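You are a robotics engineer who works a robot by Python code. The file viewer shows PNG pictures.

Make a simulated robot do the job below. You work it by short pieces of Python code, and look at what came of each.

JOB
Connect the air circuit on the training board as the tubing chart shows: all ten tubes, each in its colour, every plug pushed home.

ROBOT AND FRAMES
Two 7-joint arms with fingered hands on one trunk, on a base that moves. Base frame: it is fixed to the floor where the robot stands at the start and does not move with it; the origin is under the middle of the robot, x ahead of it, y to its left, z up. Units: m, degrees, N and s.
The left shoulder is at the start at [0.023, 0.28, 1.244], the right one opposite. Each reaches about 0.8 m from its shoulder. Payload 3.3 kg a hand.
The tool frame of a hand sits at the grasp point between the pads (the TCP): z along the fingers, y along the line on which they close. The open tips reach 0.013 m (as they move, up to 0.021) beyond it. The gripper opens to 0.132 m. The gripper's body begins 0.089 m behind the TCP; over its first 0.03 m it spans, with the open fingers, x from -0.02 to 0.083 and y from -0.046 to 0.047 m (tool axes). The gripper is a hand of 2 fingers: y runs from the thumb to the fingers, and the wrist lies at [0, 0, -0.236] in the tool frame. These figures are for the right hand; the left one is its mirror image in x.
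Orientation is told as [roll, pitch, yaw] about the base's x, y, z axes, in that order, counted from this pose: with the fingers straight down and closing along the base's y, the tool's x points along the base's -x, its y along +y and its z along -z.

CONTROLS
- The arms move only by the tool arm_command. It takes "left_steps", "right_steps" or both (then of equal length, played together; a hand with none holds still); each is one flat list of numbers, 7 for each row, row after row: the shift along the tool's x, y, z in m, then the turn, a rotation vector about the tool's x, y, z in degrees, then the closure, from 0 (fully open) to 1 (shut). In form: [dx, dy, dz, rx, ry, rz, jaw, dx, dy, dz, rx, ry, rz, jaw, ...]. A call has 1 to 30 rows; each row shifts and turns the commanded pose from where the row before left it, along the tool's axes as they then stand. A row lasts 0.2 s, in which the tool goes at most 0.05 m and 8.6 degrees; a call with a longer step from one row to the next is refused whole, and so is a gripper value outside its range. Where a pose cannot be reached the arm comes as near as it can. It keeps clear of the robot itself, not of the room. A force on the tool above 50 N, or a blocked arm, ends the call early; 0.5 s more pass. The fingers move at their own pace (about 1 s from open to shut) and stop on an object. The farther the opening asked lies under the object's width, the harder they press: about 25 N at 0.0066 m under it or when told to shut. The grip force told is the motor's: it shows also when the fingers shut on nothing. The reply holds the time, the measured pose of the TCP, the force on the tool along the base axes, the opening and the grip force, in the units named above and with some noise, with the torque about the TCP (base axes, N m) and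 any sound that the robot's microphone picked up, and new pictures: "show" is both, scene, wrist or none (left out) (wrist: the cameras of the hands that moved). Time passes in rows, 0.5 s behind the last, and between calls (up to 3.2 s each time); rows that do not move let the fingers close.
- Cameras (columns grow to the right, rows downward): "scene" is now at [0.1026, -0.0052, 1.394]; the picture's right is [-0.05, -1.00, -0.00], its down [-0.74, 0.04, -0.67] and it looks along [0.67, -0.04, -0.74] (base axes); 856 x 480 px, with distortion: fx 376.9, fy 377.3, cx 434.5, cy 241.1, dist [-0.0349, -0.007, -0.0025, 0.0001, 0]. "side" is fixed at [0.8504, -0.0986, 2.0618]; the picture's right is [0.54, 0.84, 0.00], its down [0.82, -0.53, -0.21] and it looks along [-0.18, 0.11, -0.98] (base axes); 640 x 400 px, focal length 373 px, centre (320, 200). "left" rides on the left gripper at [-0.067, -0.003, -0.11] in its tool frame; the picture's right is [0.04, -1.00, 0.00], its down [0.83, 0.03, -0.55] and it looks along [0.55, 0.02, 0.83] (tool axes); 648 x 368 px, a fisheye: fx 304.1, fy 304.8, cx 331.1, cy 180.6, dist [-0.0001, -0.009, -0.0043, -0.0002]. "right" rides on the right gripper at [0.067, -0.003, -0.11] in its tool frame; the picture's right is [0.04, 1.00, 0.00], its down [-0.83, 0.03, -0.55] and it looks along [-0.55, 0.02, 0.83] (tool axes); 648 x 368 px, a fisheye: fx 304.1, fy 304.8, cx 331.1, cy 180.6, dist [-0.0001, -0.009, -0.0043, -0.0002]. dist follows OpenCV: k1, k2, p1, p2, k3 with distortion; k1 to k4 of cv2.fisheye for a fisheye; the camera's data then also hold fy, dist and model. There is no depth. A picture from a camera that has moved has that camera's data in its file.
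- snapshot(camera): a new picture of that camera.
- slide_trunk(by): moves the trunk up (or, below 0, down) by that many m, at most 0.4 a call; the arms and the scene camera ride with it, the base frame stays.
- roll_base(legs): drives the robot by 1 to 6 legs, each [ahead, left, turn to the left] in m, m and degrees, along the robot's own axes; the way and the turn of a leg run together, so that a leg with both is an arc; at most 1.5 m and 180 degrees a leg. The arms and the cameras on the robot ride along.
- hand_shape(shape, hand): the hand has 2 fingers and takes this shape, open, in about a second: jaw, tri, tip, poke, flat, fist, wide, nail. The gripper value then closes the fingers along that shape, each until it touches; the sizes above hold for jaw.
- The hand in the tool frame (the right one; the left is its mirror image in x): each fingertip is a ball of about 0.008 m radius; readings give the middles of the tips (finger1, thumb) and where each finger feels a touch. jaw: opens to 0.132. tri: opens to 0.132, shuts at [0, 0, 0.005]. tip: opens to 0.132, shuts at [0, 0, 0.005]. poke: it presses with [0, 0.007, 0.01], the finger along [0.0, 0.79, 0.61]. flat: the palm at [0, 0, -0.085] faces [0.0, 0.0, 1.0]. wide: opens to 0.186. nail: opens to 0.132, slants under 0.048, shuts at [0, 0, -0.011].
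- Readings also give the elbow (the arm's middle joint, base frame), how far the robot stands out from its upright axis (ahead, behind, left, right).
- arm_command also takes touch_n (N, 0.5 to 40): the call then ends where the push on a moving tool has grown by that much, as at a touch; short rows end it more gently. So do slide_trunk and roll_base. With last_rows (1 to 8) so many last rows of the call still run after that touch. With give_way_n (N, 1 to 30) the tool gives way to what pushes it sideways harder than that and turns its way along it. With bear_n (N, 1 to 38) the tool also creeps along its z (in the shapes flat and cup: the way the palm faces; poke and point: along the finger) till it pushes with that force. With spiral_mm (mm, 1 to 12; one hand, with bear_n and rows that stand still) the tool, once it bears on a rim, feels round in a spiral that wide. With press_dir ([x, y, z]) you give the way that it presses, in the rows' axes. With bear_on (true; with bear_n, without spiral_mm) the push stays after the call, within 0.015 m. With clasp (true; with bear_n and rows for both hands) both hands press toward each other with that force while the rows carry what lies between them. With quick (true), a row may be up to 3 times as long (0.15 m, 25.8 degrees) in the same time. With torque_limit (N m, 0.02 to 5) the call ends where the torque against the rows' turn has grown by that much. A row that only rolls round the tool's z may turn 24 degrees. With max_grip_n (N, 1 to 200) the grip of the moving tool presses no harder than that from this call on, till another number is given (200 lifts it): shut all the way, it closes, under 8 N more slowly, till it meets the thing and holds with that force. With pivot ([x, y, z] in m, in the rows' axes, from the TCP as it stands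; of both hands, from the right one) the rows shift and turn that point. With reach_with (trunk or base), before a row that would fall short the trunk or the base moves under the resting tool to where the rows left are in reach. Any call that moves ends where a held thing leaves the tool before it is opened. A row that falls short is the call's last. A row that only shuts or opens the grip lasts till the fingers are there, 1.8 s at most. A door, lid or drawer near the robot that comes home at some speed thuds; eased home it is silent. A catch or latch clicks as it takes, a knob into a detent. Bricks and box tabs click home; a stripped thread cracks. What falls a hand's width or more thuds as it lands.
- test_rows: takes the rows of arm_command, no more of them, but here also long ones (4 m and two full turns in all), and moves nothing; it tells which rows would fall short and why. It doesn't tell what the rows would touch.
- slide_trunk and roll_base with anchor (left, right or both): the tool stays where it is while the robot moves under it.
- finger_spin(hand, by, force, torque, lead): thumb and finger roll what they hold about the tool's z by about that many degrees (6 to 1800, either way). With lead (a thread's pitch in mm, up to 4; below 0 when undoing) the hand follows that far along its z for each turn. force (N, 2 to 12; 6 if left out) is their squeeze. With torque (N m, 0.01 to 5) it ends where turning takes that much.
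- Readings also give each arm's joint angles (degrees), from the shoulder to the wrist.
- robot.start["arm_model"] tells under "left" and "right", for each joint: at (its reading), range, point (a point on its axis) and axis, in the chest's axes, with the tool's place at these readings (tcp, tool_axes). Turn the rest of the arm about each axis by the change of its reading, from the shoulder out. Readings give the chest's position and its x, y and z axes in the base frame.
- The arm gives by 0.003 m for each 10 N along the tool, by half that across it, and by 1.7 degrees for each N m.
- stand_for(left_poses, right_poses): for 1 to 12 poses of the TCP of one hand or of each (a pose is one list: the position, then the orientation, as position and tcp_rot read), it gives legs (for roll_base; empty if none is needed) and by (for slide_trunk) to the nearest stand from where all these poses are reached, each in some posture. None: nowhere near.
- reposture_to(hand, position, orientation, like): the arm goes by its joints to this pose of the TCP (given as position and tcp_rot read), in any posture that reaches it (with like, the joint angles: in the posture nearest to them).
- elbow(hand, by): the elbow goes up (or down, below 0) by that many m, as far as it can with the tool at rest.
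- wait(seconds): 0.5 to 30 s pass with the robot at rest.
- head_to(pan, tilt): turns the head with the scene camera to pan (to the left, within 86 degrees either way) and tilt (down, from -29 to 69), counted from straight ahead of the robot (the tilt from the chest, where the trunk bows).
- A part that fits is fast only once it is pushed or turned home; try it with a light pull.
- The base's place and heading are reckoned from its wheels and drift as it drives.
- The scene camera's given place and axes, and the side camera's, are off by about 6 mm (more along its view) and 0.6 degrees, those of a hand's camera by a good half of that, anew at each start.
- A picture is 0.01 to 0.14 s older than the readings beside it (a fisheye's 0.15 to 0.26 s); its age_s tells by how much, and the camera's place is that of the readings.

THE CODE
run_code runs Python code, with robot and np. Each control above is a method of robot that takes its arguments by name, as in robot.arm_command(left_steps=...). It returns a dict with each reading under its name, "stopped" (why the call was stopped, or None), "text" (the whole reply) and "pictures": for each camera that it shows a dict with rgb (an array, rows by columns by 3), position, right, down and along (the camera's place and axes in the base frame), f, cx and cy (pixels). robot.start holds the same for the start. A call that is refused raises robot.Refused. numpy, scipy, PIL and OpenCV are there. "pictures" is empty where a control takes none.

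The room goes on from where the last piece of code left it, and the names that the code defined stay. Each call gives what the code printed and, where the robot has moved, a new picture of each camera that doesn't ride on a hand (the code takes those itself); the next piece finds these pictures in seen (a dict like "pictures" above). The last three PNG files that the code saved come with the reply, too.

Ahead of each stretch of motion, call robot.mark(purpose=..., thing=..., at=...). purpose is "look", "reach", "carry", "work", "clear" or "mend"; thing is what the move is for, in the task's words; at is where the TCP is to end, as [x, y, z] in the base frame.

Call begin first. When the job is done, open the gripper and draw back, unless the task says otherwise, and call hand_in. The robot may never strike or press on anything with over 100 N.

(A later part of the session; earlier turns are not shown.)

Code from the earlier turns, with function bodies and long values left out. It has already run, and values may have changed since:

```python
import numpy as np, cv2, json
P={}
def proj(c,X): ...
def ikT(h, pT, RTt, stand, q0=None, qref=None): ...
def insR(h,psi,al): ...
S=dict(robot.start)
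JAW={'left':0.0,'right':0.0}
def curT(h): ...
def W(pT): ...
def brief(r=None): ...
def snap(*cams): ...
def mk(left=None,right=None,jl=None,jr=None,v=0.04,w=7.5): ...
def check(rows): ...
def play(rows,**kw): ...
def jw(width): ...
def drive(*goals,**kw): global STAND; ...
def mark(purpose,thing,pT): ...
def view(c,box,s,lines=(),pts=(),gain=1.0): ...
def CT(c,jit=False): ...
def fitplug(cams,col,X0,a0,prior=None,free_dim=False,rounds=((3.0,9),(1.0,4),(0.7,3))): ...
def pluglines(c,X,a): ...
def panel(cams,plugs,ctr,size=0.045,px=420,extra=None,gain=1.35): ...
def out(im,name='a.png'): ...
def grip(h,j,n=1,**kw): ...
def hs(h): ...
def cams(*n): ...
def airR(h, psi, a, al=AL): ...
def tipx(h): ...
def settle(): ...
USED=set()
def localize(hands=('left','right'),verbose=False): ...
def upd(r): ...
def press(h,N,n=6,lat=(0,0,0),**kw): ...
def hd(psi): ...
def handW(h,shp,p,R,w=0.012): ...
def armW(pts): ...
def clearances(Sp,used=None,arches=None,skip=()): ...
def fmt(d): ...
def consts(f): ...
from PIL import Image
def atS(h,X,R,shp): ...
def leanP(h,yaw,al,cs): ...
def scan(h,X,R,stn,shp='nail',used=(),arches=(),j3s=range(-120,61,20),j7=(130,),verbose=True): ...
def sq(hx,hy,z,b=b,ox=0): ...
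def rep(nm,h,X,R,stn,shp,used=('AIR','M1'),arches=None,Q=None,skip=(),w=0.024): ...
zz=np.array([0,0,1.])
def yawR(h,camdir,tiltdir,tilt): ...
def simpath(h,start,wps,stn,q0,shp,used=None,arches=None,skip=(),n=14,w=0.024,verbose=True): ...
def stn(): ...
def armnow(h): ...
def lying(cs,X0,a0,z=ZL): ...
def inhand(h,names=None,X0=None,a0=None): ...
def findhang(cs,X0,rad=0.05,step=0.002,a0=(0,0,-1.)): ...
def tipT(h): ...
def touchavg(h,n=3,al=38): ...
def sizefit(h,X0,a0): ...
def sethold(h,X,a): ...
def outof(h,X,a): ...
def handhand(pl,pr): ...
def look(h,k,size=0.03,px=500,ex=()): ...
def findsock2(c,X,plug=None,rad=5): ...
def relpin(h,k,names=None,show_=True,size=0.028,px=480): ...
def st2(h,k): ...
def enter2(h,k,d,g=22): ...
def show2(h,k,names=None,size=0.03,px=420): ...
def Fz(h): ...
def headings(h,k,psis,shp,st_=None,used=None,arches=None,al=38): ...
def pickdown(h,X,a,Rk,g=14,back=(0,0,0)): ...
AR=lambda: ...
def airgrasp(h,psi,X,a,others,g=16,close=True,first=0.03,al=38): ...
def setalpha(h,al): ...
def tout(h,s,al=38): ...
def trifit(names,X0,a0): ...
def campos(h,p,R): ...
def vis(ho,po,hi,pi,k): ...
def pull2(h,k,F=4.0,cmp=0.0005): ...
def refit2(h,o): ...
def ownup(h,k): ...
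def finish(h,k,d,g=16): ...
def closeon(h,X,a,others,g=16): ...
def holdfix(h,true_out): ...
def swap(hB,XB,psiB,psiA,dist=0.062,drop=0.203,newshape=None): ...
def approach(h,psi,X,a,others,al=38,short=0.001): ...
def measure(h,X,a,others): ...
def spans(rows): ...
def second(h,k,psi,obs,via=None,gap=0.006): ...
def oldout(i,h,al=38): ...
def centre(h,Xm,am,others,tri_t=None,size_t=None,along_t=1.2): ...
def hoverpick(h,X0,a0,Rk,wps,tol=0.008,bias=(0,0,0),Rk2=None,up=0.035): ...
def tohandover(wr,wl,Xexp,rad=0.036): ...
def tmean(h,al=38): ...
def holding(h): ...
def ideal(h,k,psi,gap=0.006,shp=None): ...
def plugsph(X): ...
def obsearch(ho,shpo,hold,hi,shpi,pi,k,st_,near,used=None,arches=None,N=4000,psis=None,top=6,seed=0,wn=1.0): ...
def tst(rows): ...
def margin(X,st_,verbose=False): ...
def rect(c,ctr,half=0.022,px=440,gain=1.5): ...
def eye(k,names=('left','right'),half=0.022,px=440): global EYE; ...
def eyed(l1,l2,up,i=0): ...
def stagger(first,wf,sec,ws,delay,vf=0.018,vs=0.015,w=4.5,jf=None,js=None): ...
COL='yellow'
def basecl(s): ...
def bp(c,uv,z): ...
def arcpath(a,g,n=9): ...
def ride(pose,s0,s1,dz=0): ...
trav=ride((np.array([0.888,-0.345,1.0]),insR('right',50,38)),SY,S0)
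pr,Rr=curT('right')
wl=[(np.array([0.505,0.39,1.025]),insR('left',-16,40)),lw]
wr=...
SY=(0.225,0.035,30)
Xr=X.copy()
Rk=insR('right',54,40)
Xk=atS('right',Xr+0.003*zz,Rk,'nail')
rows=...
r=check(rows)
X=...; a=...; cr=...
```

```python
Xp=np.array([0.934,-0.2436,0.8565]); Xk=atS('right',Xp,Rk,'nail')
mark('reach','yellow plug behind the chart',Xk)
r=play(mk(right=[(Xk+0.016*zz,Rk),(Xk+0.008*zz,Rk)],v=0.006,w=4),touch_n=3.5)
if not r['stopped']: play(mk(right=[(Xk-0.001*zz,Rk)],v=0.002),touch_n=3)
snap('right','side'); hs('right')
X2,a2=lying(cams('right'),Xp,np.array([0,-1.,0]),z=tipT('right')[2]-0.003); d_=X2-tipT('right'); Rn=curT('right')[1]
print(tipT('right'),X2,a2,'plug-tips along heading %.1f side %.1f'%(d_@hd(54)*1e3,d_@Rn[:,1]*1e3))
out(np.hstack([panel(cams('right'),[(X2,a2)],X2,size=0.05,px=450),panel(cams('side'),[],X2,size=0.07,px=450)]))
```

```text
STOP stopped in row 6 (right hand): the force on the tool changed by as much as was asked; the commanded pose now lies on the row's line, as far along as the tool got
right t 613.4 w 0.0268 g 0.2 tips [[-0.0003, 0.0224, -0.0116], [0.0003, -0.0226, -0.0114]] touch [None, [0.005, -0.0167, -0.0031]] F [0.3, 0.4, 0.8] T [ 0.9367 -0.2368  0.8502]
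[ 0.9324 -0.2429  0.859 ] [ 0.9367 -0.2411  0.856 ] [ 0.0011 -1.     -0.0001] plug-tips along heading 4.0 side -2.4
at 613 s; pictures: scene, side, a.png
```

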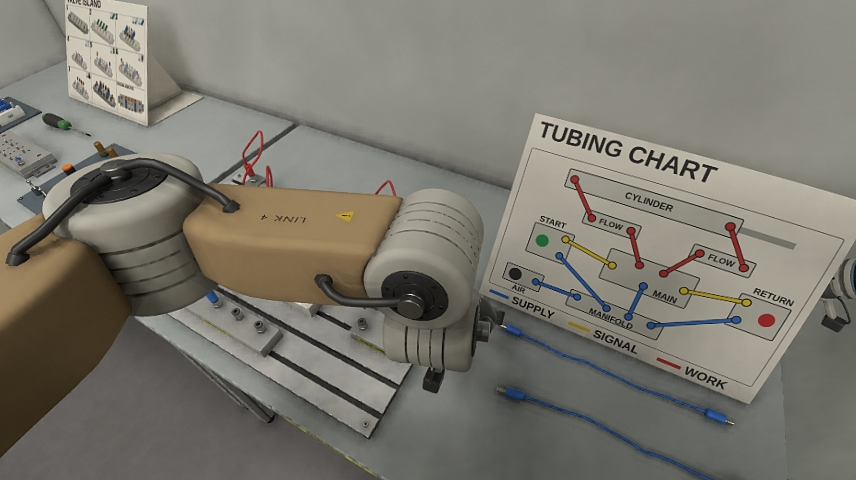

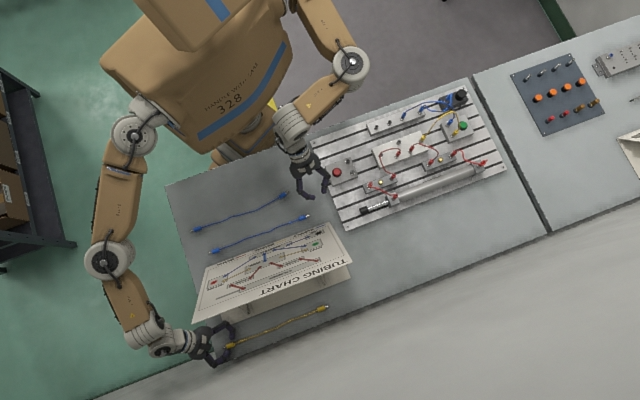

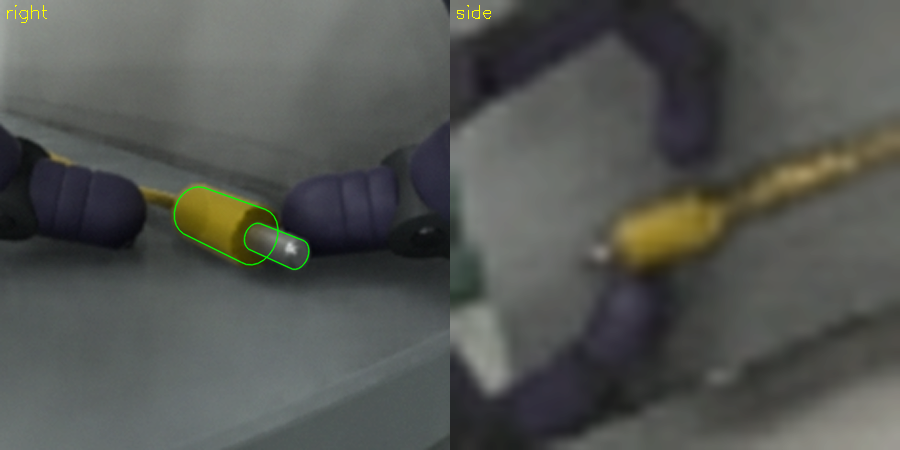

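```python
press('right',3,n=2,lat=0.003*hd(54),max_grip_n=6); JAW['right']=1.0; hs('right'); snap('right','side')
print(tout('right',S,38))
out(np.hstack([panel(cams('right'),[],tipT('right'),size=0.04,px=450),panel(cams('side'),[],tipT('right'),size=0.07,px=450)]))
```

```text
right t 614.3 w 0.0141 g 5.0 tips [[0.0, 0.0138, -0.0109], [0.0007, -0.0158, -0.0121]] touch [[0.0034, 0.0083, -0.0051], [0.0039, -0.0092, -0.007]] F [-0.3, 0.6, 2.9] T [ 0.9397 -0.2355  0.8504]
out [0.9 0.6] al [6.7 6. ] apart 29.6 g 5.0
at 614 s; pictures: scene, side, a.png
```

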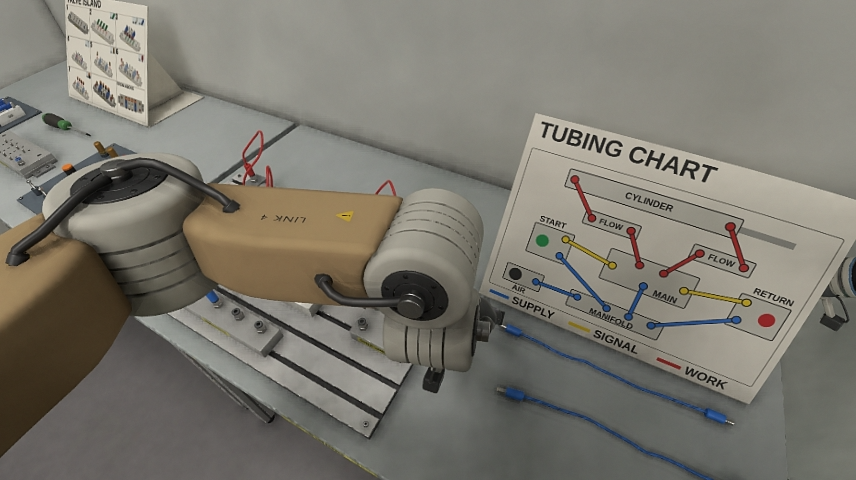

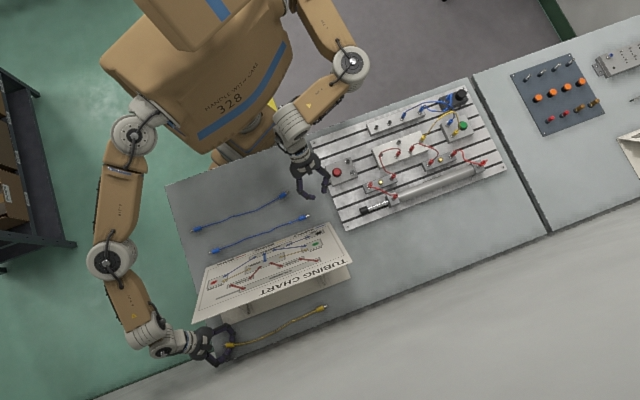

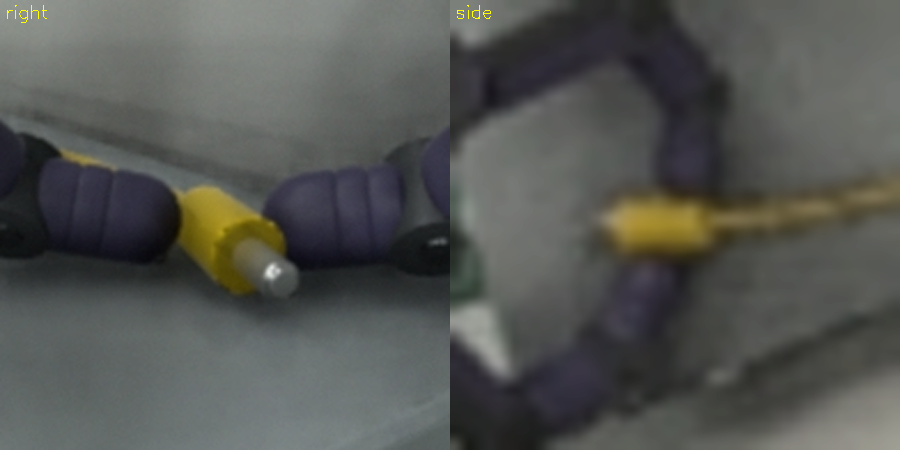

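```python
grip('right',1.0,n=2,max_grip_n=12); hs('right'); print(tout('right',S,90))
if S['right_grip_width']>0.005 and S['right_touch'] is not None:
    p_,R_=curT('right'); mark('carry','yellow tube',p_+0.015*zz)
    play(mk(right=[(p_+np.array([-0.004,-0.005,0.015]),R_)],v=0.005)); settle(); hs('right')
snap('right','side')
out(np.hstack([panel(cams('right'),[],tipT('right'),size=0.04,px=450),panel(cams('side'),[],tipT('right'),size=0.07,px=450)]))
```

```text
right t 615.3 w 0.0105 g 6.6 tips [[0.0006, 0.0119, -0.0121], [0.0, -0.0137, -0.0127]] touch [[-0.0006, 0.0063, -0.0074], [0.0025, -0.0084, -0.0122]] F [0.47, -0.14, 1.4] T [ 0.9371 -0.2362  0.8498]
out [4.7 0.5] al [-1.2  2.5] apart 25.6 g 6.6
right t 617.2 w 0.0095 g 6.0 tips [[0.0001, 0.0109, -0.0114], [-0.0005, -0.014, -0.0122]] touch [[-0.0002, 0.0049, -0.0091], [0.0015, -0.007, -0.0108]] F [-0.26, -0.08, -0.48] T [ 0.9345 -0.2403  0.8658]
at 617 s; pictures: scene, side, a.png
```

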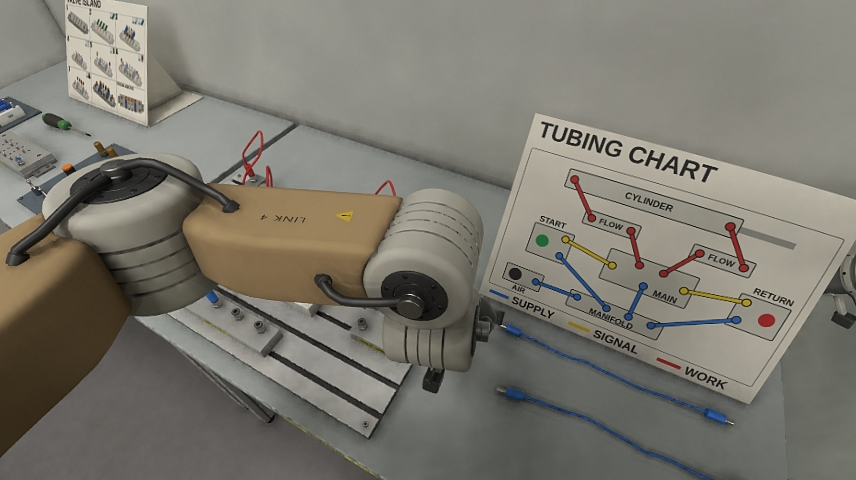

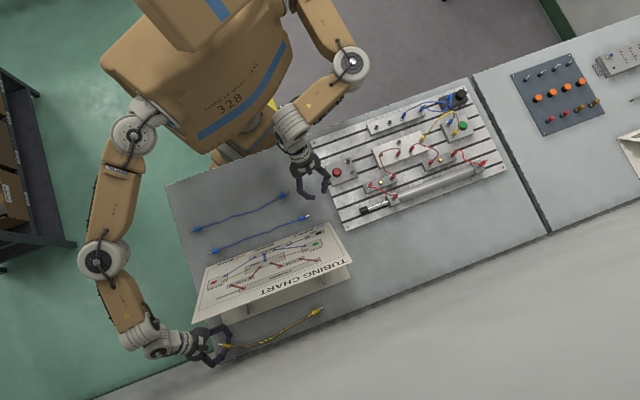

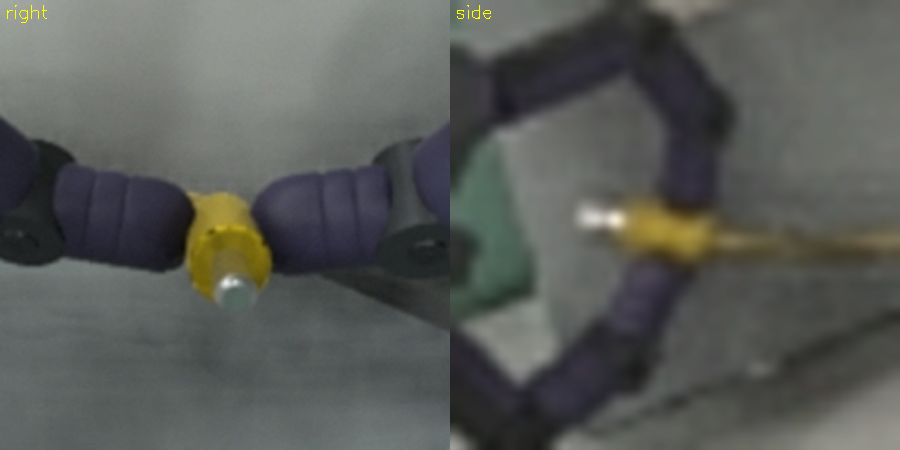

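```python
s0=stn(); p_,R_=curT('right')
for (X,psi,al) in [((0.90,-0.325,0.97),42,33),((0.895,-0.335,0.98),36,30),((0.89,-0.345,0.98),32,28)]:
    R=insR('right',psi,al); q,e,_,pts=ikT('right',np.array(X),R,s0,q0=S['right_joint angles'],qref=S['right_joint angles'])
    print(X,psi,al,np.round(q),'e%.3f'%e)
    print('  lift',[(int(clearances(handW('right','nail',np.array(X)+dz*zz,R,0.012))['chart']*1e3),int(clearances(armW(pts+dz*zz))['chart']*1e3)) for dz in (0,0.05,0.1,0.14,0.18)],'wall',int(clearances(handW('right','nail',np.array(X),R,0.012))['wall']*1e3))
    for SB in [(0.10,0.29,9),(0.10,0.28,6)]:
        o=[]
        for s in arcpath(s0[:3],SB):
            pp,RR_=ride((np.array(X)+0.18*zz,R),s0,s); hg=pp+0.067*hd(psi+s[2]-s0[2]); o.append((round(hg[0],2),round(hg[1],3)))
        print('  hang',SB,[tuple(map(float,x)) for x in o],'end TCP',pp.round(3))
print([tuple(int(x) for x in basecl(np.array(s))) for s in arcpath(s0[:3],(0.10,0.29,9))])
```

```text
(0.9, -0.325, 0.97) 42 33 [ 66.  87. -67.  67. -58.  17. -27.] e0.000
  lift [(72, 111), (56, 130), (47, 159), (53, 188), (72, 219)] wall 56
  hang (0.1, 0.29, 9) [(0.95, -0.28), (0.91, -0.285), (0.88, -0.287), (0.84, -0.288), (0.8, -0.288), (0.77, -0.285), (0.73, -0.281), (0.69, -0.275), (0.66, -0.267)] end TCP [ 0.593 -0.291  1.15 ]
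  hang (0.1, 0.28, 6) [(0.95, -0.28), (0.91, -0.291), (0.87, -0.3), (0.83, -0.306), (0.79, -0.31), (0.75, -0.312), (0.71, -0.312), (0.67, -0.31), (0.63, -0.306)] end TCP [ 0.562 -0.326  1.15 ]
(0.895, -0.335, 0.98) 36 30 [ 67.  88. -65.  70. -63.  11. -21.] e0.000
  lift [(70, 111), (56, 135), (50, 167), (62, 197), (82, 229)] wall 66
  hang (0.1, 0.29, 9) [(0.95, -0.296), (0.91, -0.3), (0.87, -0.303), (0.84, -0.304), (0.8, -0.303), (0.76, -0.3), (0.72, -0.296), (0.69, -0.289), (0.65, -0.281)] end TCP [ 0.585 -0.298  1.16 ]
  hang (0.1, 0.28, 6) [(0.95, -0.296), (0.91, -0.306), (0.87, -0.315), (0.83, -0.321), (0.79, -0.325), (0.74, -0.327), (0.7, -0.327), (0.66, -0.324), (0.62, -0.319)] end TCP [ 0.553 -0.333  1.16 ]
(0.89, -0.345, 0.98) 32 28 [ 68.  89. -65.  71. -66.   8. -18.] e0.000
  lift [(73, 113), (61, 137), (55, 170), (67, 200), (87, 233)] wall 73
  hang (0.1, 0.29, 9) [(0.95, -0.309), (0.91, -0.314), (0.87, -0.316), (0.83, -0.317), (0.79, -0.316), (0.76, -0.313), (0.72, -0.308), (0.68, -0.302), (0.64, -0.293)] end TCP [ 0.577 -0.306  1.16 ]
  hang (0.1, 0.28, 6) [(0.95, -0.309), (0.91, -0.32), (0.86, -0.328), (0.82, -0.334), (0.78, -0.338), (0.74, -0.34), (0.7, -0.339), (0.65, -0.336), (0.61, -0.331)] end TCP [ 0.545 -0.34   1.16 ]
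[(37, 21), (71, 44), (105, 66), (137, 86), (169, 105), (199, 123), (228, 140), (255, 156), (281, 170)]
at 617 s; pictures: none, as the robot has not moved
```

```python
wr=[(np.array([0.922,-0.275,0.915]),insR('right',50,38)),(np.array([0.897,-0.33,0.972]),insR('right',39,34))]
rows=mk(right=wr,v=0.016,w=3); r=check(rows)
if 'every row' in r['text']:
    mark('carry','yellow tube',wr[-1][0]+0.19*zz); play(rows); hs('right'); print(tout('right',S,90),S['right_joint angles'])
    if S['right_touch'] is not None and S['right_grip_width']>0.004:
        upd(robot.slide_trunk(by=0.19)); print(S['stopped'],stn()); hs('right'); print(tout('right',S,90),S['right_joint angles'])
    snap('right','side','scene')
    cr=CT(P['right']); out(view(cr,(0,0,648,368),1.6,[])[::-1,::-1].copy())
```

```text
11 rows: every row is in reach
right fingertips at the last pose, as now bent (base frame): [[0.804, -0.502, 0.98], [0.815, -0.524, 0.981]]
right t 619.9 w 0.0083 g 5.0 tips [[0.0001, 0.0109, -0.0114], [0.0002, -0.0125, -0.0105]] touch [[-0.0009, 0.0058, -0.0083], [0.0015, -0.0068, -0.0112]] F [0.3, -0.4, 0.1] T [ 0.8968 -0.3298  0.9725]
out [ 3.1 -0.7] al [-1.   1.3] apart 23.4 g 5.0 [63.1, 90.8, -67.4, 74.4, -53.5, 15.2, -20.2]
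None (np.float64(0.228072969864944), np.float64(0.034140225364740755), np.float64(30.529568318539027), 1.4359)
right t 622.9 w 0.0075 g 5.1 tips [[0.0001, 0.0109, -0.0114], [0.0002, -0.0125, -0.0105]] touch [[0.0022, 0.0059, -0.0066], [0.0012, -0.0072, -0.0065]] F [0.0, -1.1, 0.2] T [ 0.8971 -0.3289  1.1612]
out [4.8 4. ] al [2.1 1. ] apart 23.4 g 5.1 [57.8, 90.2, -62.5, 73.6, -54.0, 15.1, -20.5]
at 625 s; pictures: scene, side, a.png
```

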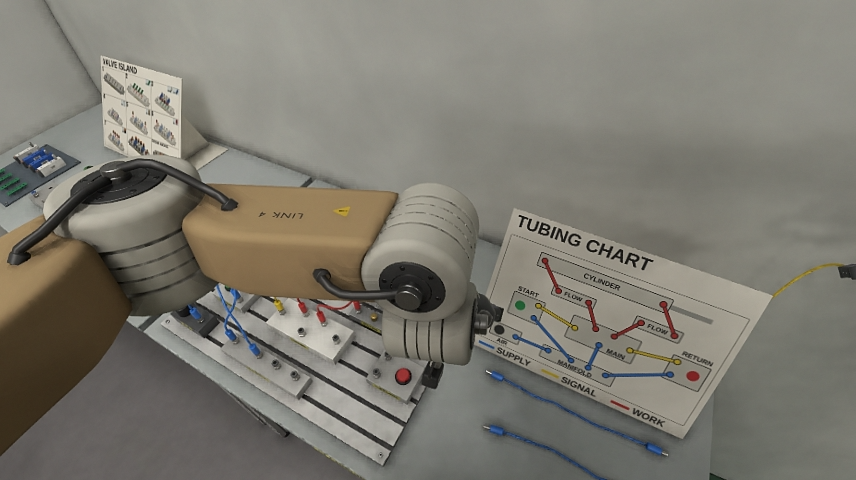

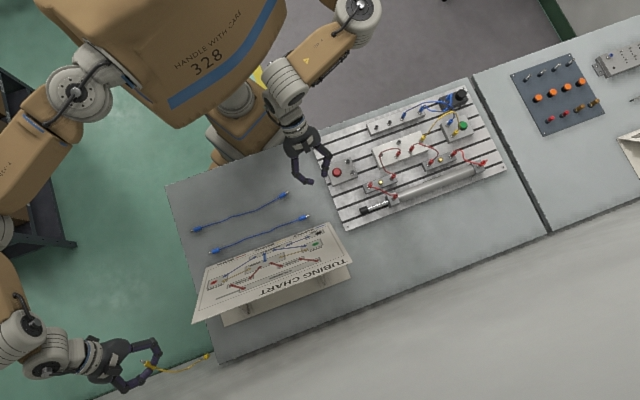

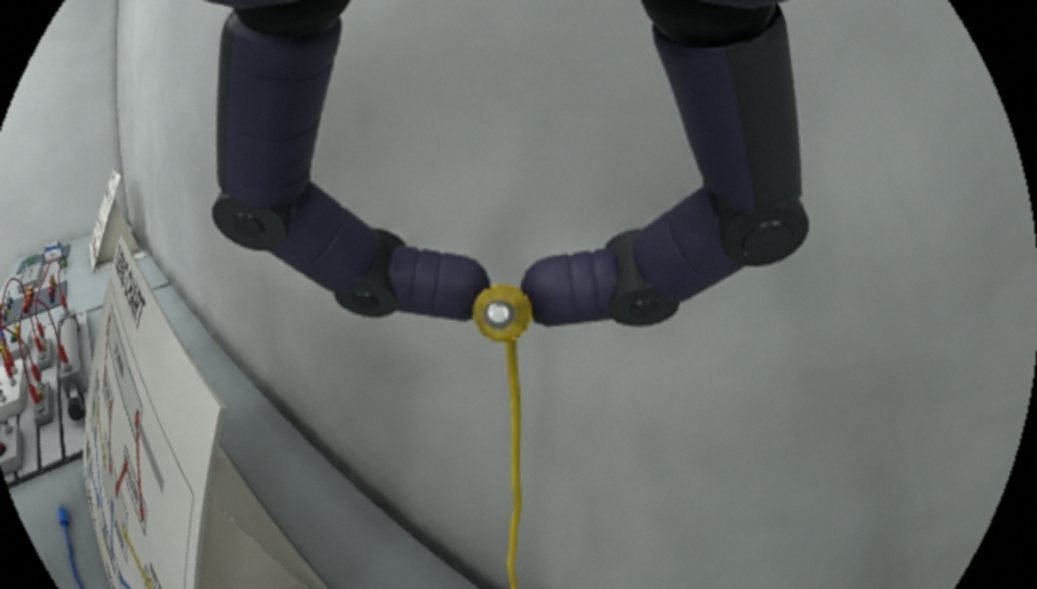

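```python
s0=stn(); p_,R_=curT('right'); c=CT(P['side'])
for z in (0.895,0.905): print(bp(c,(205,357),z).round(3))
out(view(c,(120,320,240,400),8,[]))
hg0=bp(c,(205,357),0.90)
for SB in [(0.10,0.29,9),(0.10,0.285,7)]:
    print(SB,[tuple(np.round(ride((hg0,np.eye(3)),s0,s)[0][:2],3).tolist()) for s in arcpath(s0[:3],SB)])
    print('left',[int(min(clearances(handW('left','jaw',*ride(curT('left'),s0,s),0.022)).values())*1e3) for s in arcpath(s0[:3],SB)],ride(curT('left'),s0,SB)[0])
```

```text
[ 0.937 -0.313  0.895]
[ 0.937 -0.31   0.905]
(0.1, 0.29, 9) [(0.937, -0.311), (0.899, -0.315), (0.861, -0.317), (0.822, -0.317), (0.784, -0.316), (0.746, -0.312), (0.708, -0.307), (0.67, -0.3), (0.633, -0.292)]
left [157, 154, 153, 152, 153, 156, 159, 164, 170] [0.5007 0.2768 1.1286]
(0.1, 0.285, 7) [(0.937, -0.311), (0.897, -0.319), (0.856, -0.325), (0.816, -0.328), (0.775, -0.33), (0.734, -0.329), (0.693, -0.326), (0.652, -0.322), (0.612, -0.315)]
left [157, 156, 156, 157, 158, 161, 164, 168, 173] [0.4999 0.2578 1.1286]
at 625 s; pictures: a.png
```

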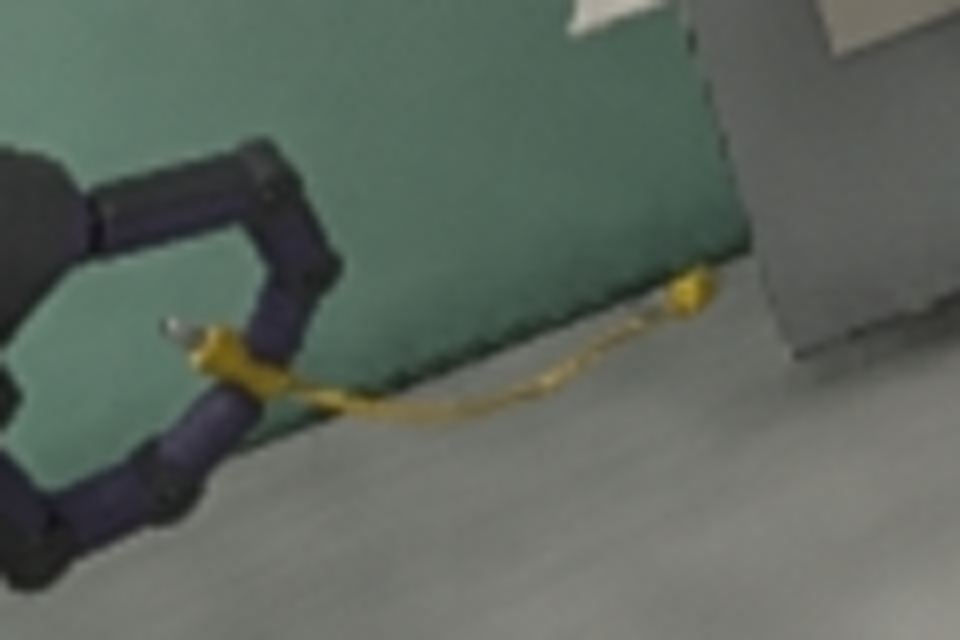

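```python
SB=(0.10,0.29,9)
mark('carry','yellow tube',ride(curT('right'),s0,SB)[0])
r=drive(SB); hs('right'); print(tout('right',S,90),S['right_joint angles']); snap('scene','right','left'); D=localize(hands=('left',)); brief()
cr=CT(P['right']); out(view(cr,(170,100,490,368),2.5,[])[::-1,::-1].copy())
```

```text
base [0.101 0.284 8.83 ] None
right t 627.3 w 0.0072 g 5.3 tips [[0.0001, 0.0109, -0.0114], [0.0006, -0.0122, -0.0113]] touch [[0.0024, 0.0052, -0.0071], [0.0023, -0.0069, -0.0045]] F [0.4, -0.5, -0.7] T [ 0.5928 -0.2972  1.1618]
out [4.3 6.8] al [2.3 1.7] apart 23.1 g 5.3 [57.9, 90.1, -62.4, 73.4, -54.1, 15.1, -20.7]
scene inliers 3 of 3 shift [-2.  -2.3] 0.16
with hands [-0.   0.1] 0.05
t 627.3 stopped: None
left T [0.5022 0.2767 1.1298] z [ 0.6  -0.13 -0.79] F [-0.5, 0.4, -0.2] w 0.0217 g 0.1 q [ 80 -13 -92  91 -84 -47  80]
right T [ 0.5913 -0.2948  1.1618] z [ 0.53  0.17 -0.83] F [0.4, -0.5, -0.7] w 0.0072 g 5.3 q [ 58  90 -62  73 -54  15 -21]
at 628 s; pictures: scene, side, a.png
```

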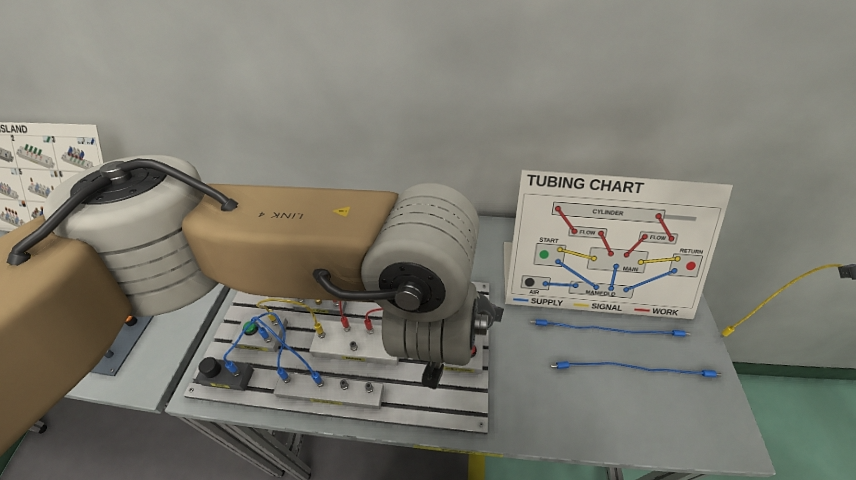

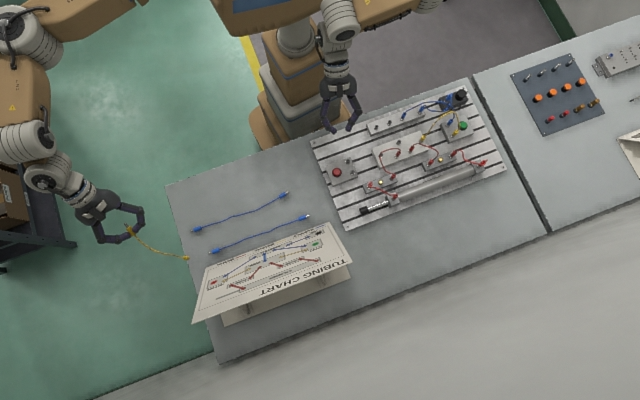

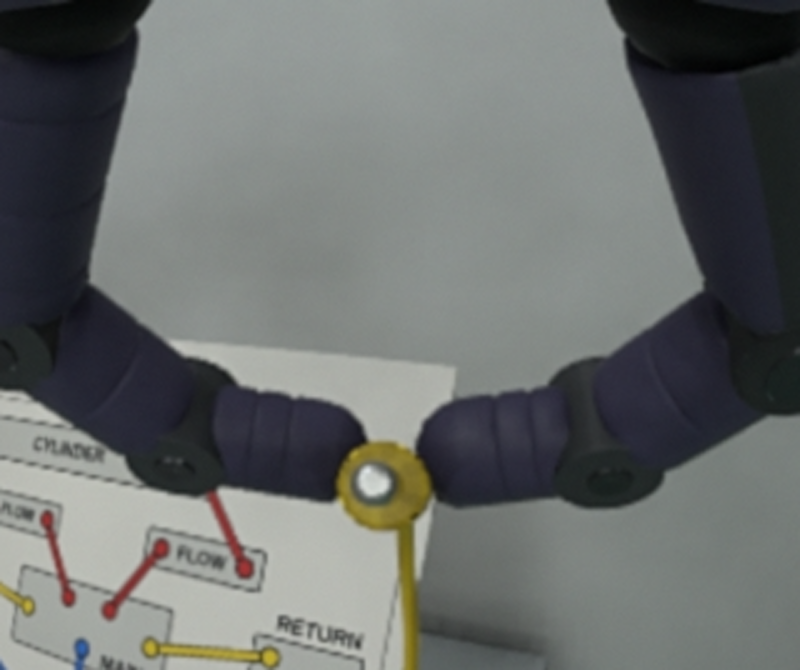

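```python
wr=[(np.array([0.595,-0.17,1.18]),insR('right',28,34)),(np.array([0.57,0.01,1.225]),insR('right',42,34)),(np.array([0.535,0.19,1.26]),insR('right',55,34))]
Xexp=np.array([0.562,0.228,0.995]); Rw=insR('left',-18,38)
wl=[(atS('left',Xexp-0.062*hd(-18)+0.004*zz,Rw,'jaw'),Rw)]
rows=mk(right=wr,left=wl,v=0.028,w=6); t_=tst(rows); print(len(rows['right']),t_)
print(tst(mk(right=wr+[(np.array([0.52,0.32,1.26]),insR('right',55,34))],v=0.028,w=6)))
if 'every row' in t_:
    mark('carry','yellow tube',wr[-1][0]); play(rows); upd(robot.wait(seconds=0.8)); snap('left','right','scene'); print(tout('right',S,90)); brief()
    cs=cams('left','scene'); Xh,ah=findhang(cs,Xexp,rad=0.036); print(Xh,ah)
    out(np.hstack([panel(cams('left','right','scene'),[(Xh,ah)],Xh,size=0.04,px=280),panel(cams('right'),[],tipT('right'),size=0.03,px=280)]))
```

```text
20 every row is in reach
every row is in reach
out [5.4 4.1] al [2.7 2.5] apart 23.7 g 5.4
t 635.0 stopped: None
left T [0.5009 0.248  1.0023] z [ 0.58 -0.19 -0.79] F [-0.4, 0.7, 0.3] w 0.0217 g 0.0 q [  69  -15 -113   75  -45  -48   53]
right T [0.5341 0.1902 1.2587] z [ 0.32  0.46 -0.83] F [-0.1, 0.9, -0.5] w 0.0066 g 5.4 q [ 98  46 -79 126 -72  -5  34]
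[0.564  0.2188 0.9843] [ 0.1225 -0.0806 -0.9892]
at 635 s; pictures: scene, side, a.png
```

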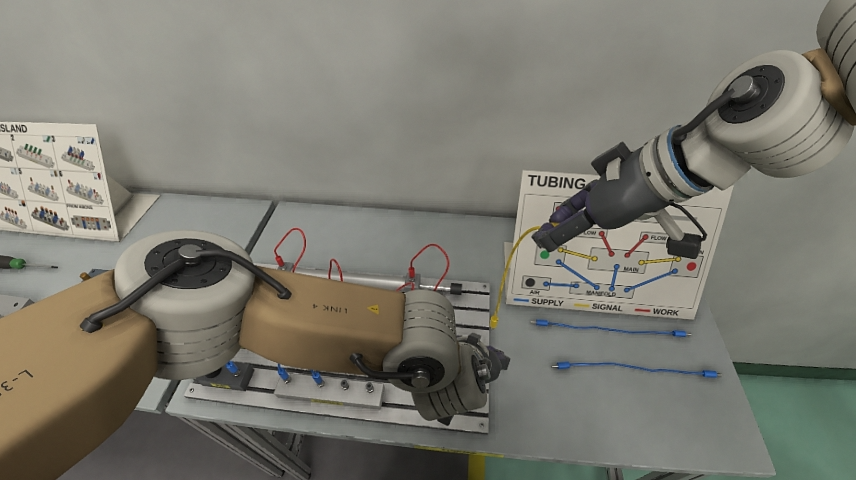

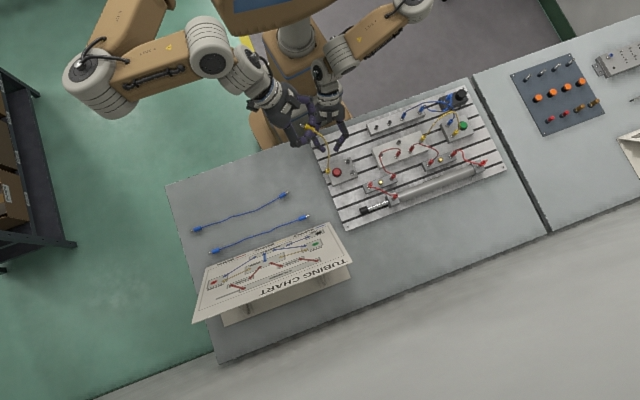

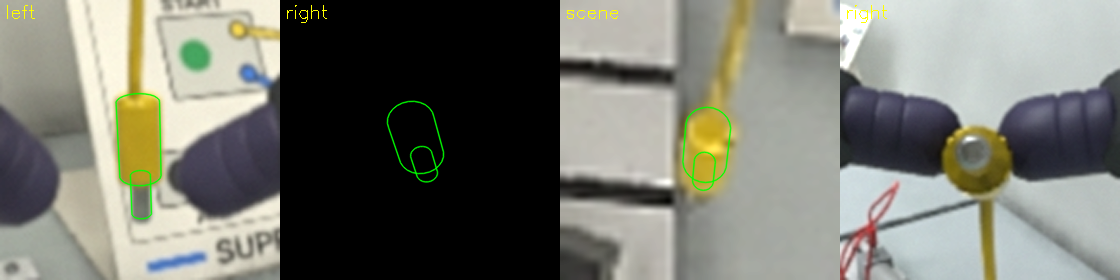

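```python
snap('left','scene','side')
cs=cams('left','scene','side')
X1,a1=fitplug(cams('left','scene'),COL,Xh,np.array([0,-0.05,-1.]),prior=lambda X,a:np.r_[(a-np.array([0,-0.05,-1.]))@hd(-18)/0.02])[:2]; print('prior',X1,a1)
X2,a2=sizefit('left',X1,a1); print('size',X2,a2)
X3,a3=fitplug(cs,COL,X1,a1)[:2]; print('3cam',X3,a3)
out(np.vstack([panel(cs,[],X1,size=0.035,px=380,gain=1.1),panel(cs,[(X1,a1)],X1,size=0.035,px=380,gain=1.1)]))
```

```text
prior [0.5648 0.2184 0.9842] [ 0.0067 -0.0335 -0.9994]
size [0.566  0.2179 0.9838] [ 0.0067 -0.0335 -0.9994]
3cam [0.5639 0.2188 0.9844] [ 0.1232 -0.0801 -0.9891]
at 635 s; pictures: a.png
```

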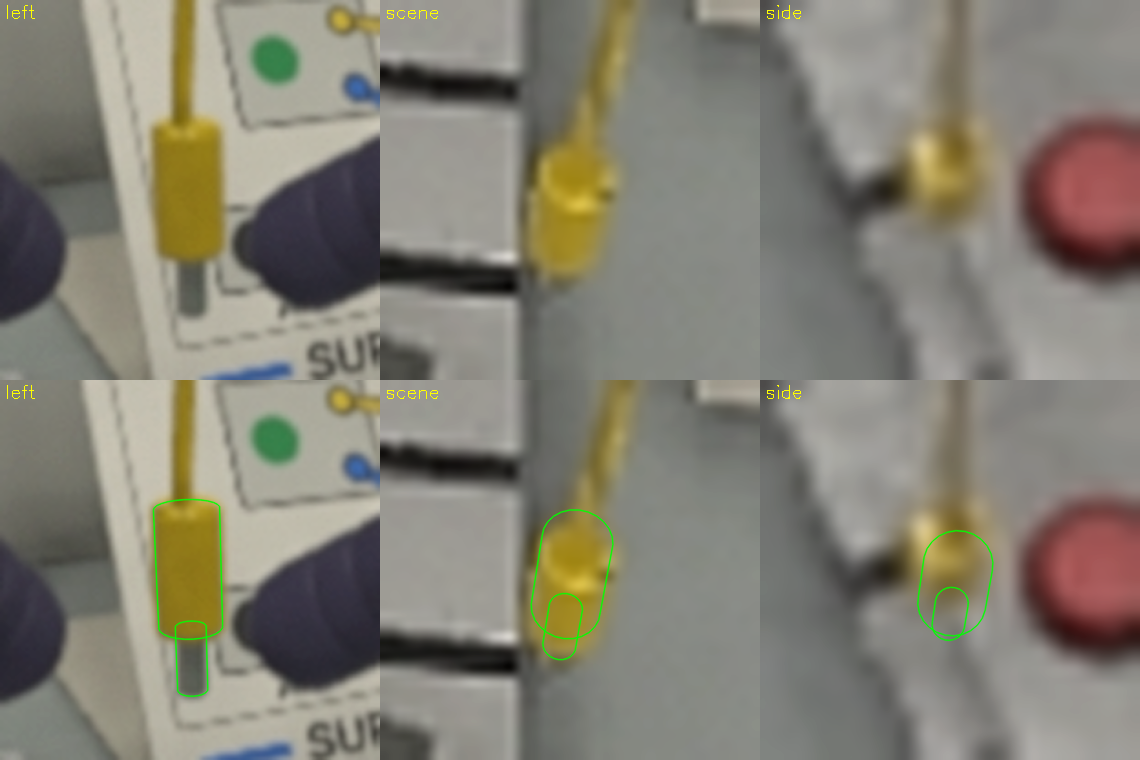

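```python
Xt,_=trifit(('left','scene'),X1,a1); Xt2,_=trifit(('left','side'),X1,a1); print(Xt,Xt2)
Xh=(X1+Xt+Xt2)/3; ah=a1; print(Xh)
Xm,am=approach('left',-18,Xh,ah,('side',),short=0.002); snap('scene')
Xs,_=sizefit('left',Xm,am)
out(np.vstack([panel(cams('left','scene','side'),[],Xs,size=0.035,px=380,gain=1.2),panel(cams('left','scene','side'),[(Xs,am)],Xs,size=0.035,px=380,extra=tipx('left'))]))
```

```text
[0.5623 0.2194 0.985 ] [0.5577 0.2213 0.9867]
[0.5616 0.2197 0.9853]
left plug vs tips mm: out 22.1 along 2.5 side -4.3 | alpha 37.8 side -0.4
multi 22.1 tri 17.1 size 22.4 | along 2.6 side -4.3
at 638 s; pictures: scene, side, a.png
```

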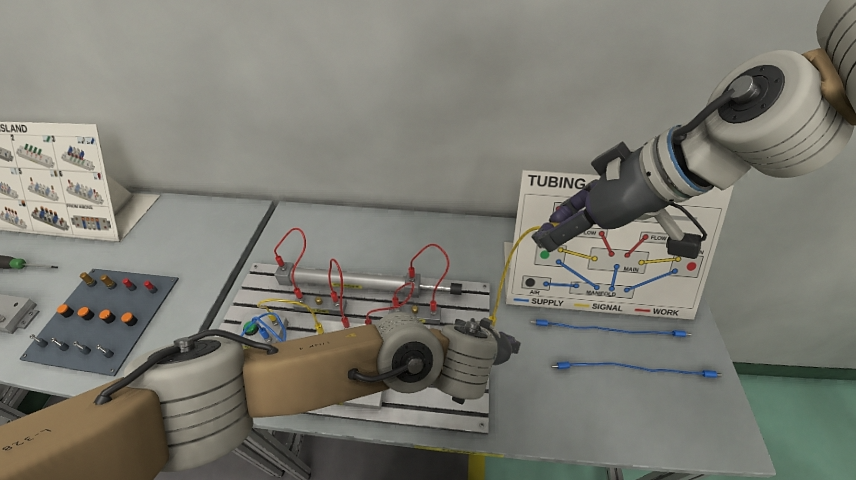

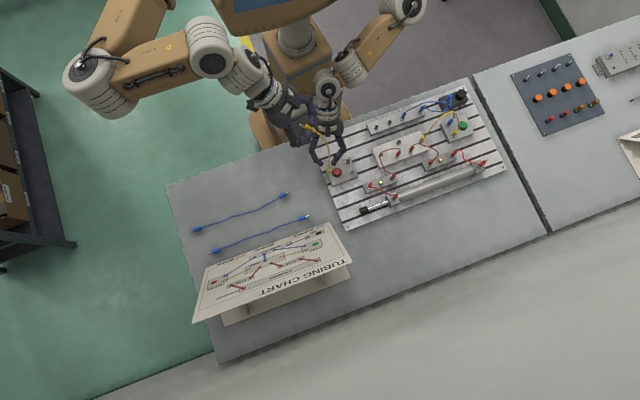

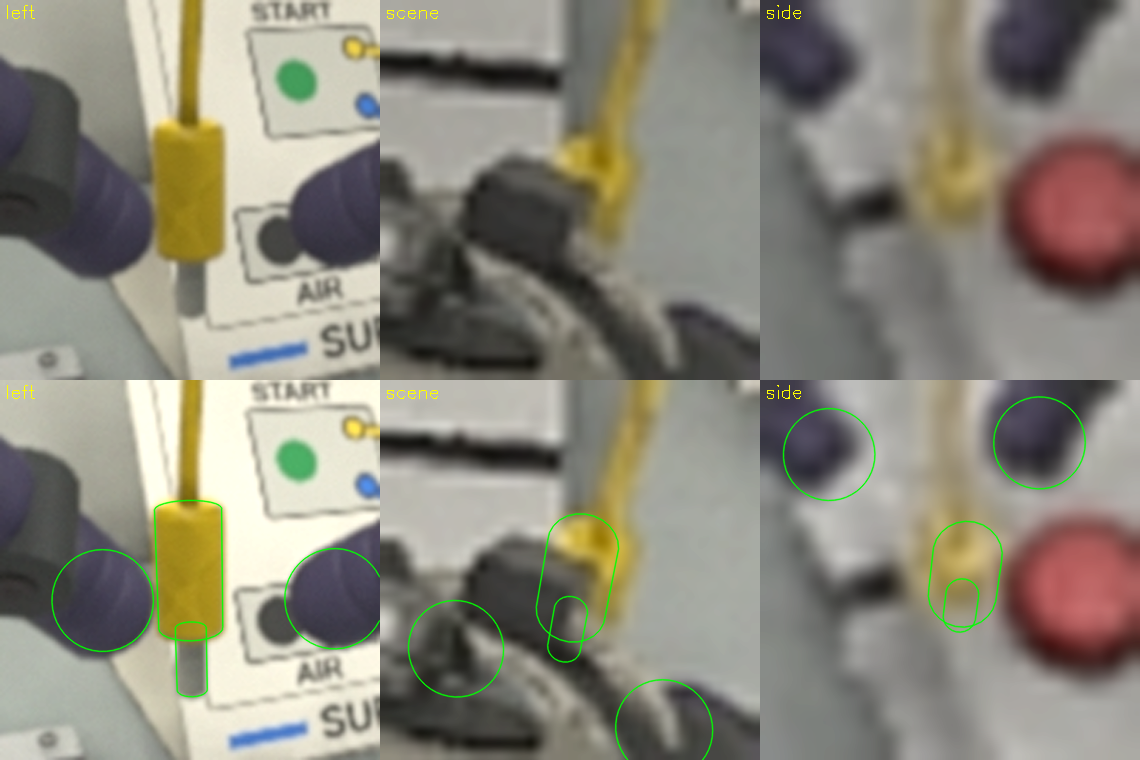

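```python
brief(); print(stn(),tout('right',S,90)); Xs,as_=sizefit('left',Xm,am); print(Xs,tipT('left'))
Rg,n=airR('left',-18,ah,38); Xg=atS('left',Xs,Rg,'jaw')
print(tst(mk(left=[(Xg,Rg)],v=0.008)))
for psi in (-18,-26,-34,-42):
    Rg,n=airR('left',psi,ah,38); Xg=atS('left',Xs,Rg,'jaw')
    q,e,_,_=ikT('left',Xg,Rg,stn(),q0=S['left_joint angles'],qref=S['left_joint angles']); print(psi,np.round(q),'%.4f'%e,tst(mk(left=[(Xg,Rg)],v=0.008,w=4))[:150])
headings('left','MAyr',[-15,0,15],'jaw'); headings('right','REy',[45,70],'nail',used=list(USED)+['MAyr']); headings('right','MAyr',[45,60,75,90],'nail',used=list(USED)+['REy']); headings('left','REy',[-30,-15,0],'jaw')
```

```text
t 637.8 stopped: None
left T [0.5362 0.2283 0.9889] z [ 0.59 -0.22 -0.78] F [-0.3, 0.3, 0.8] w 0.0209 g 0.0 q [ 47 -11 -87  64 -21 -56  -3]
right T [0.5342 0.1902 1.2588] z [ 0.32  0.46 -0.83] F [0.9, 0.1, -0.6] w 0.0066 g 5.9 q [ 98  46 -79 125 -72  -5  34]
(np.float64(0.10201304655955824), np.float64(0.28825446615954886), np.float64(8.616278458451394), 1.4343) out [5.5 4.2] al [2.8 2.8] apart 23.7 g 5.9
[0.5618 0.2247 0.9832] [0.5391 0.2278 0.9854]
left hand would fall short: row 2, 3, 4, 5 (row 2: the arm would meet the robot's body; short by 0.006 m and 0.0 degrees; the last pose is in reach with the trunk moved b
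-18 [ 49. -15. -85.  55. -20. -51.  -6.] 0.0000 left hand would fall short: row 2, 3, 4, 5 (row 2: the arm would meet the robot's body; short by 0.006 m and 0.0 degrees; the last pose is in reach wi
-26 [ 50. -11. -85.  57. -23. -45.  -9.] 0.0000 every row is in reach
-34 [ 52.  -9. -86.  58. -26. -38. -13.] 0.0000 every row is in reach
-42 [ 54.  -8. -87.  57. -28. -30. -17.] 0.0000 every row is in reach
left MAyr -15 e0.000 [ 38  15 -79  75 -10 -46 -21] | H board 20 plugs 15 tubes 19 | A tubes 107 chart 397
left MAyr 0 e0.000 [ 40  10 -85  73  -6 -58  -6] | H board 20 plugs 23 tubes 27 | A tubes 125 chart 379
left MAyr 15 e0.000 [ 44   2 -89  65 -12 -66  15] | H board 20 plugs 26 tubes 32 | A tubes 144 chart 356
right REy 45 e0.000 [ 39  14 -75  66 -16 -31 -31] | H board 20 plugs 15 tubes 58 | A tubes 158 chart 244
right REy 70 e0.000 [ 46  13 -76  52 -31  -7 -48] | H board 20 plugs 9 tubes 49 | A tubes 140 chart 199
right MAyr 45 e0.000 [ 41  -6 -78  47 -13 -32 -32] | H board 21 plugs 34 tubes 39 | A tubes 151 chart 291
right MAyr 60 e0.000 [ 45  -5 -77  42 -22 -19 -41] | H board 21 plugs 39 tubes 41 | A tubes 126 chart 259
right MAyr 75 e0.000 [ 53 -10 -90  25 -28   4 -42] | H board 21 plugs 32 tubes 39 | A tubes 99 chart 227
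right MAyr 90 e0.012 [  62  -13 -143   25    0   28   -1] | H board 21 plugs 13 tubes 28 | A tubes 84 chart 207
left REy -30 e0.000 [ 42  -3 -78  52 -15 -33 -32] | H board 18 plugs 21 tubes 47 | A tubes 133 chart 329
left REy -15 e0.000 [ 40  -8 -81  50  -7 -44 -22] | H board 17 plugs 26 tubes 51 | A tubes 157 chart 324
left REy 0 e0.000 [ 40 -16 -84  40  -1 -51 -12] | H board 18 plugs 30 tubes 55 | A tubes 181 chart 313
at 638 s; pictures: scene, side
```

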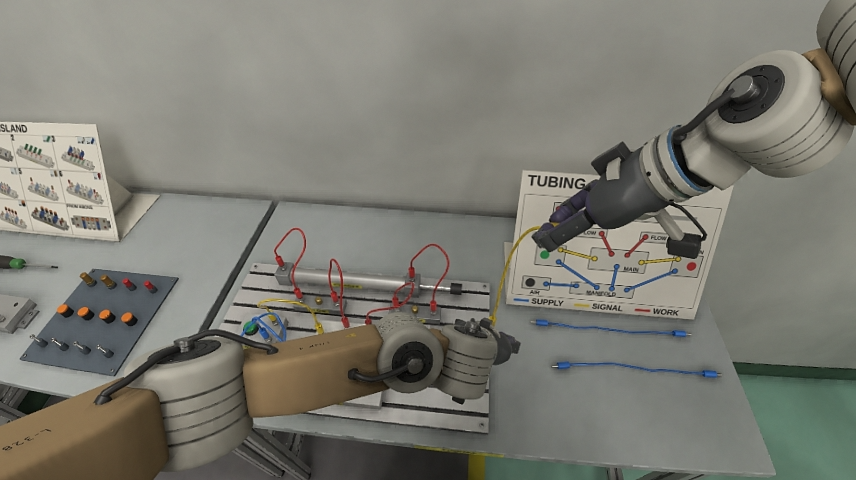

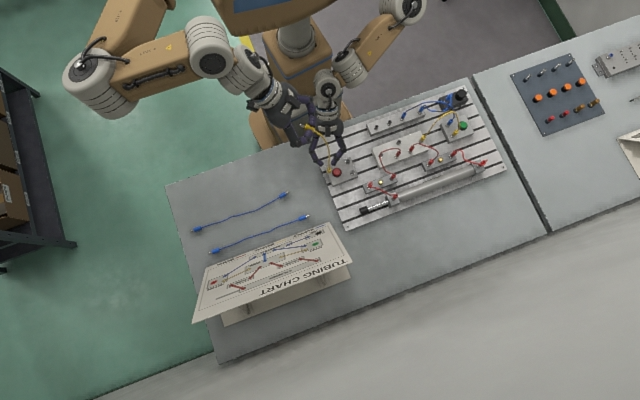

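```python
snap('left'); Xs,as_=sizefit('left',Xs,ah); print(Xs)
Rg,n=airR('left',-30,ah,38); Xg=atS('left',Xs,Rg,'jaw')-0.001*ah-0.0005*n
mark('reach','free plug of the yellow tube',Xg)
rows=mk(left=[(Xg-0.011*n,Rg),(Xg,Rg)],jl=jw(0.021),v=0.008,w=5); t_=tst(rows); print(t_)
if 'every row' in t_:
    play(rows); settle(); snap('left','side','scene')
    Xs,as_=sizefit('left',Xs,ah); print(Xs,'out %.1f along %.1f side %.1f'%outof('left',Xs,as_)[:3],tout('right',S,90))
    out(np.vstack([panel(cams('left','side'),[],Xs,size=0.035,px=420,gain=1.2),panel(cams('left','side'),[(Xs,as_)],Xs,size=0.035,px=420,extra=tipx('left'))]))
```

```text
[0.5621 0.2246 0.9831]
every row is in reach
[0.5628 0.2251 0.9852] out -0.5 along -0.1 side 0.7 out [5.4 4.9] al [2.8 3.1] apart 23.7 g 5.8
at 640 s; pictures: scene, side, a.png
```

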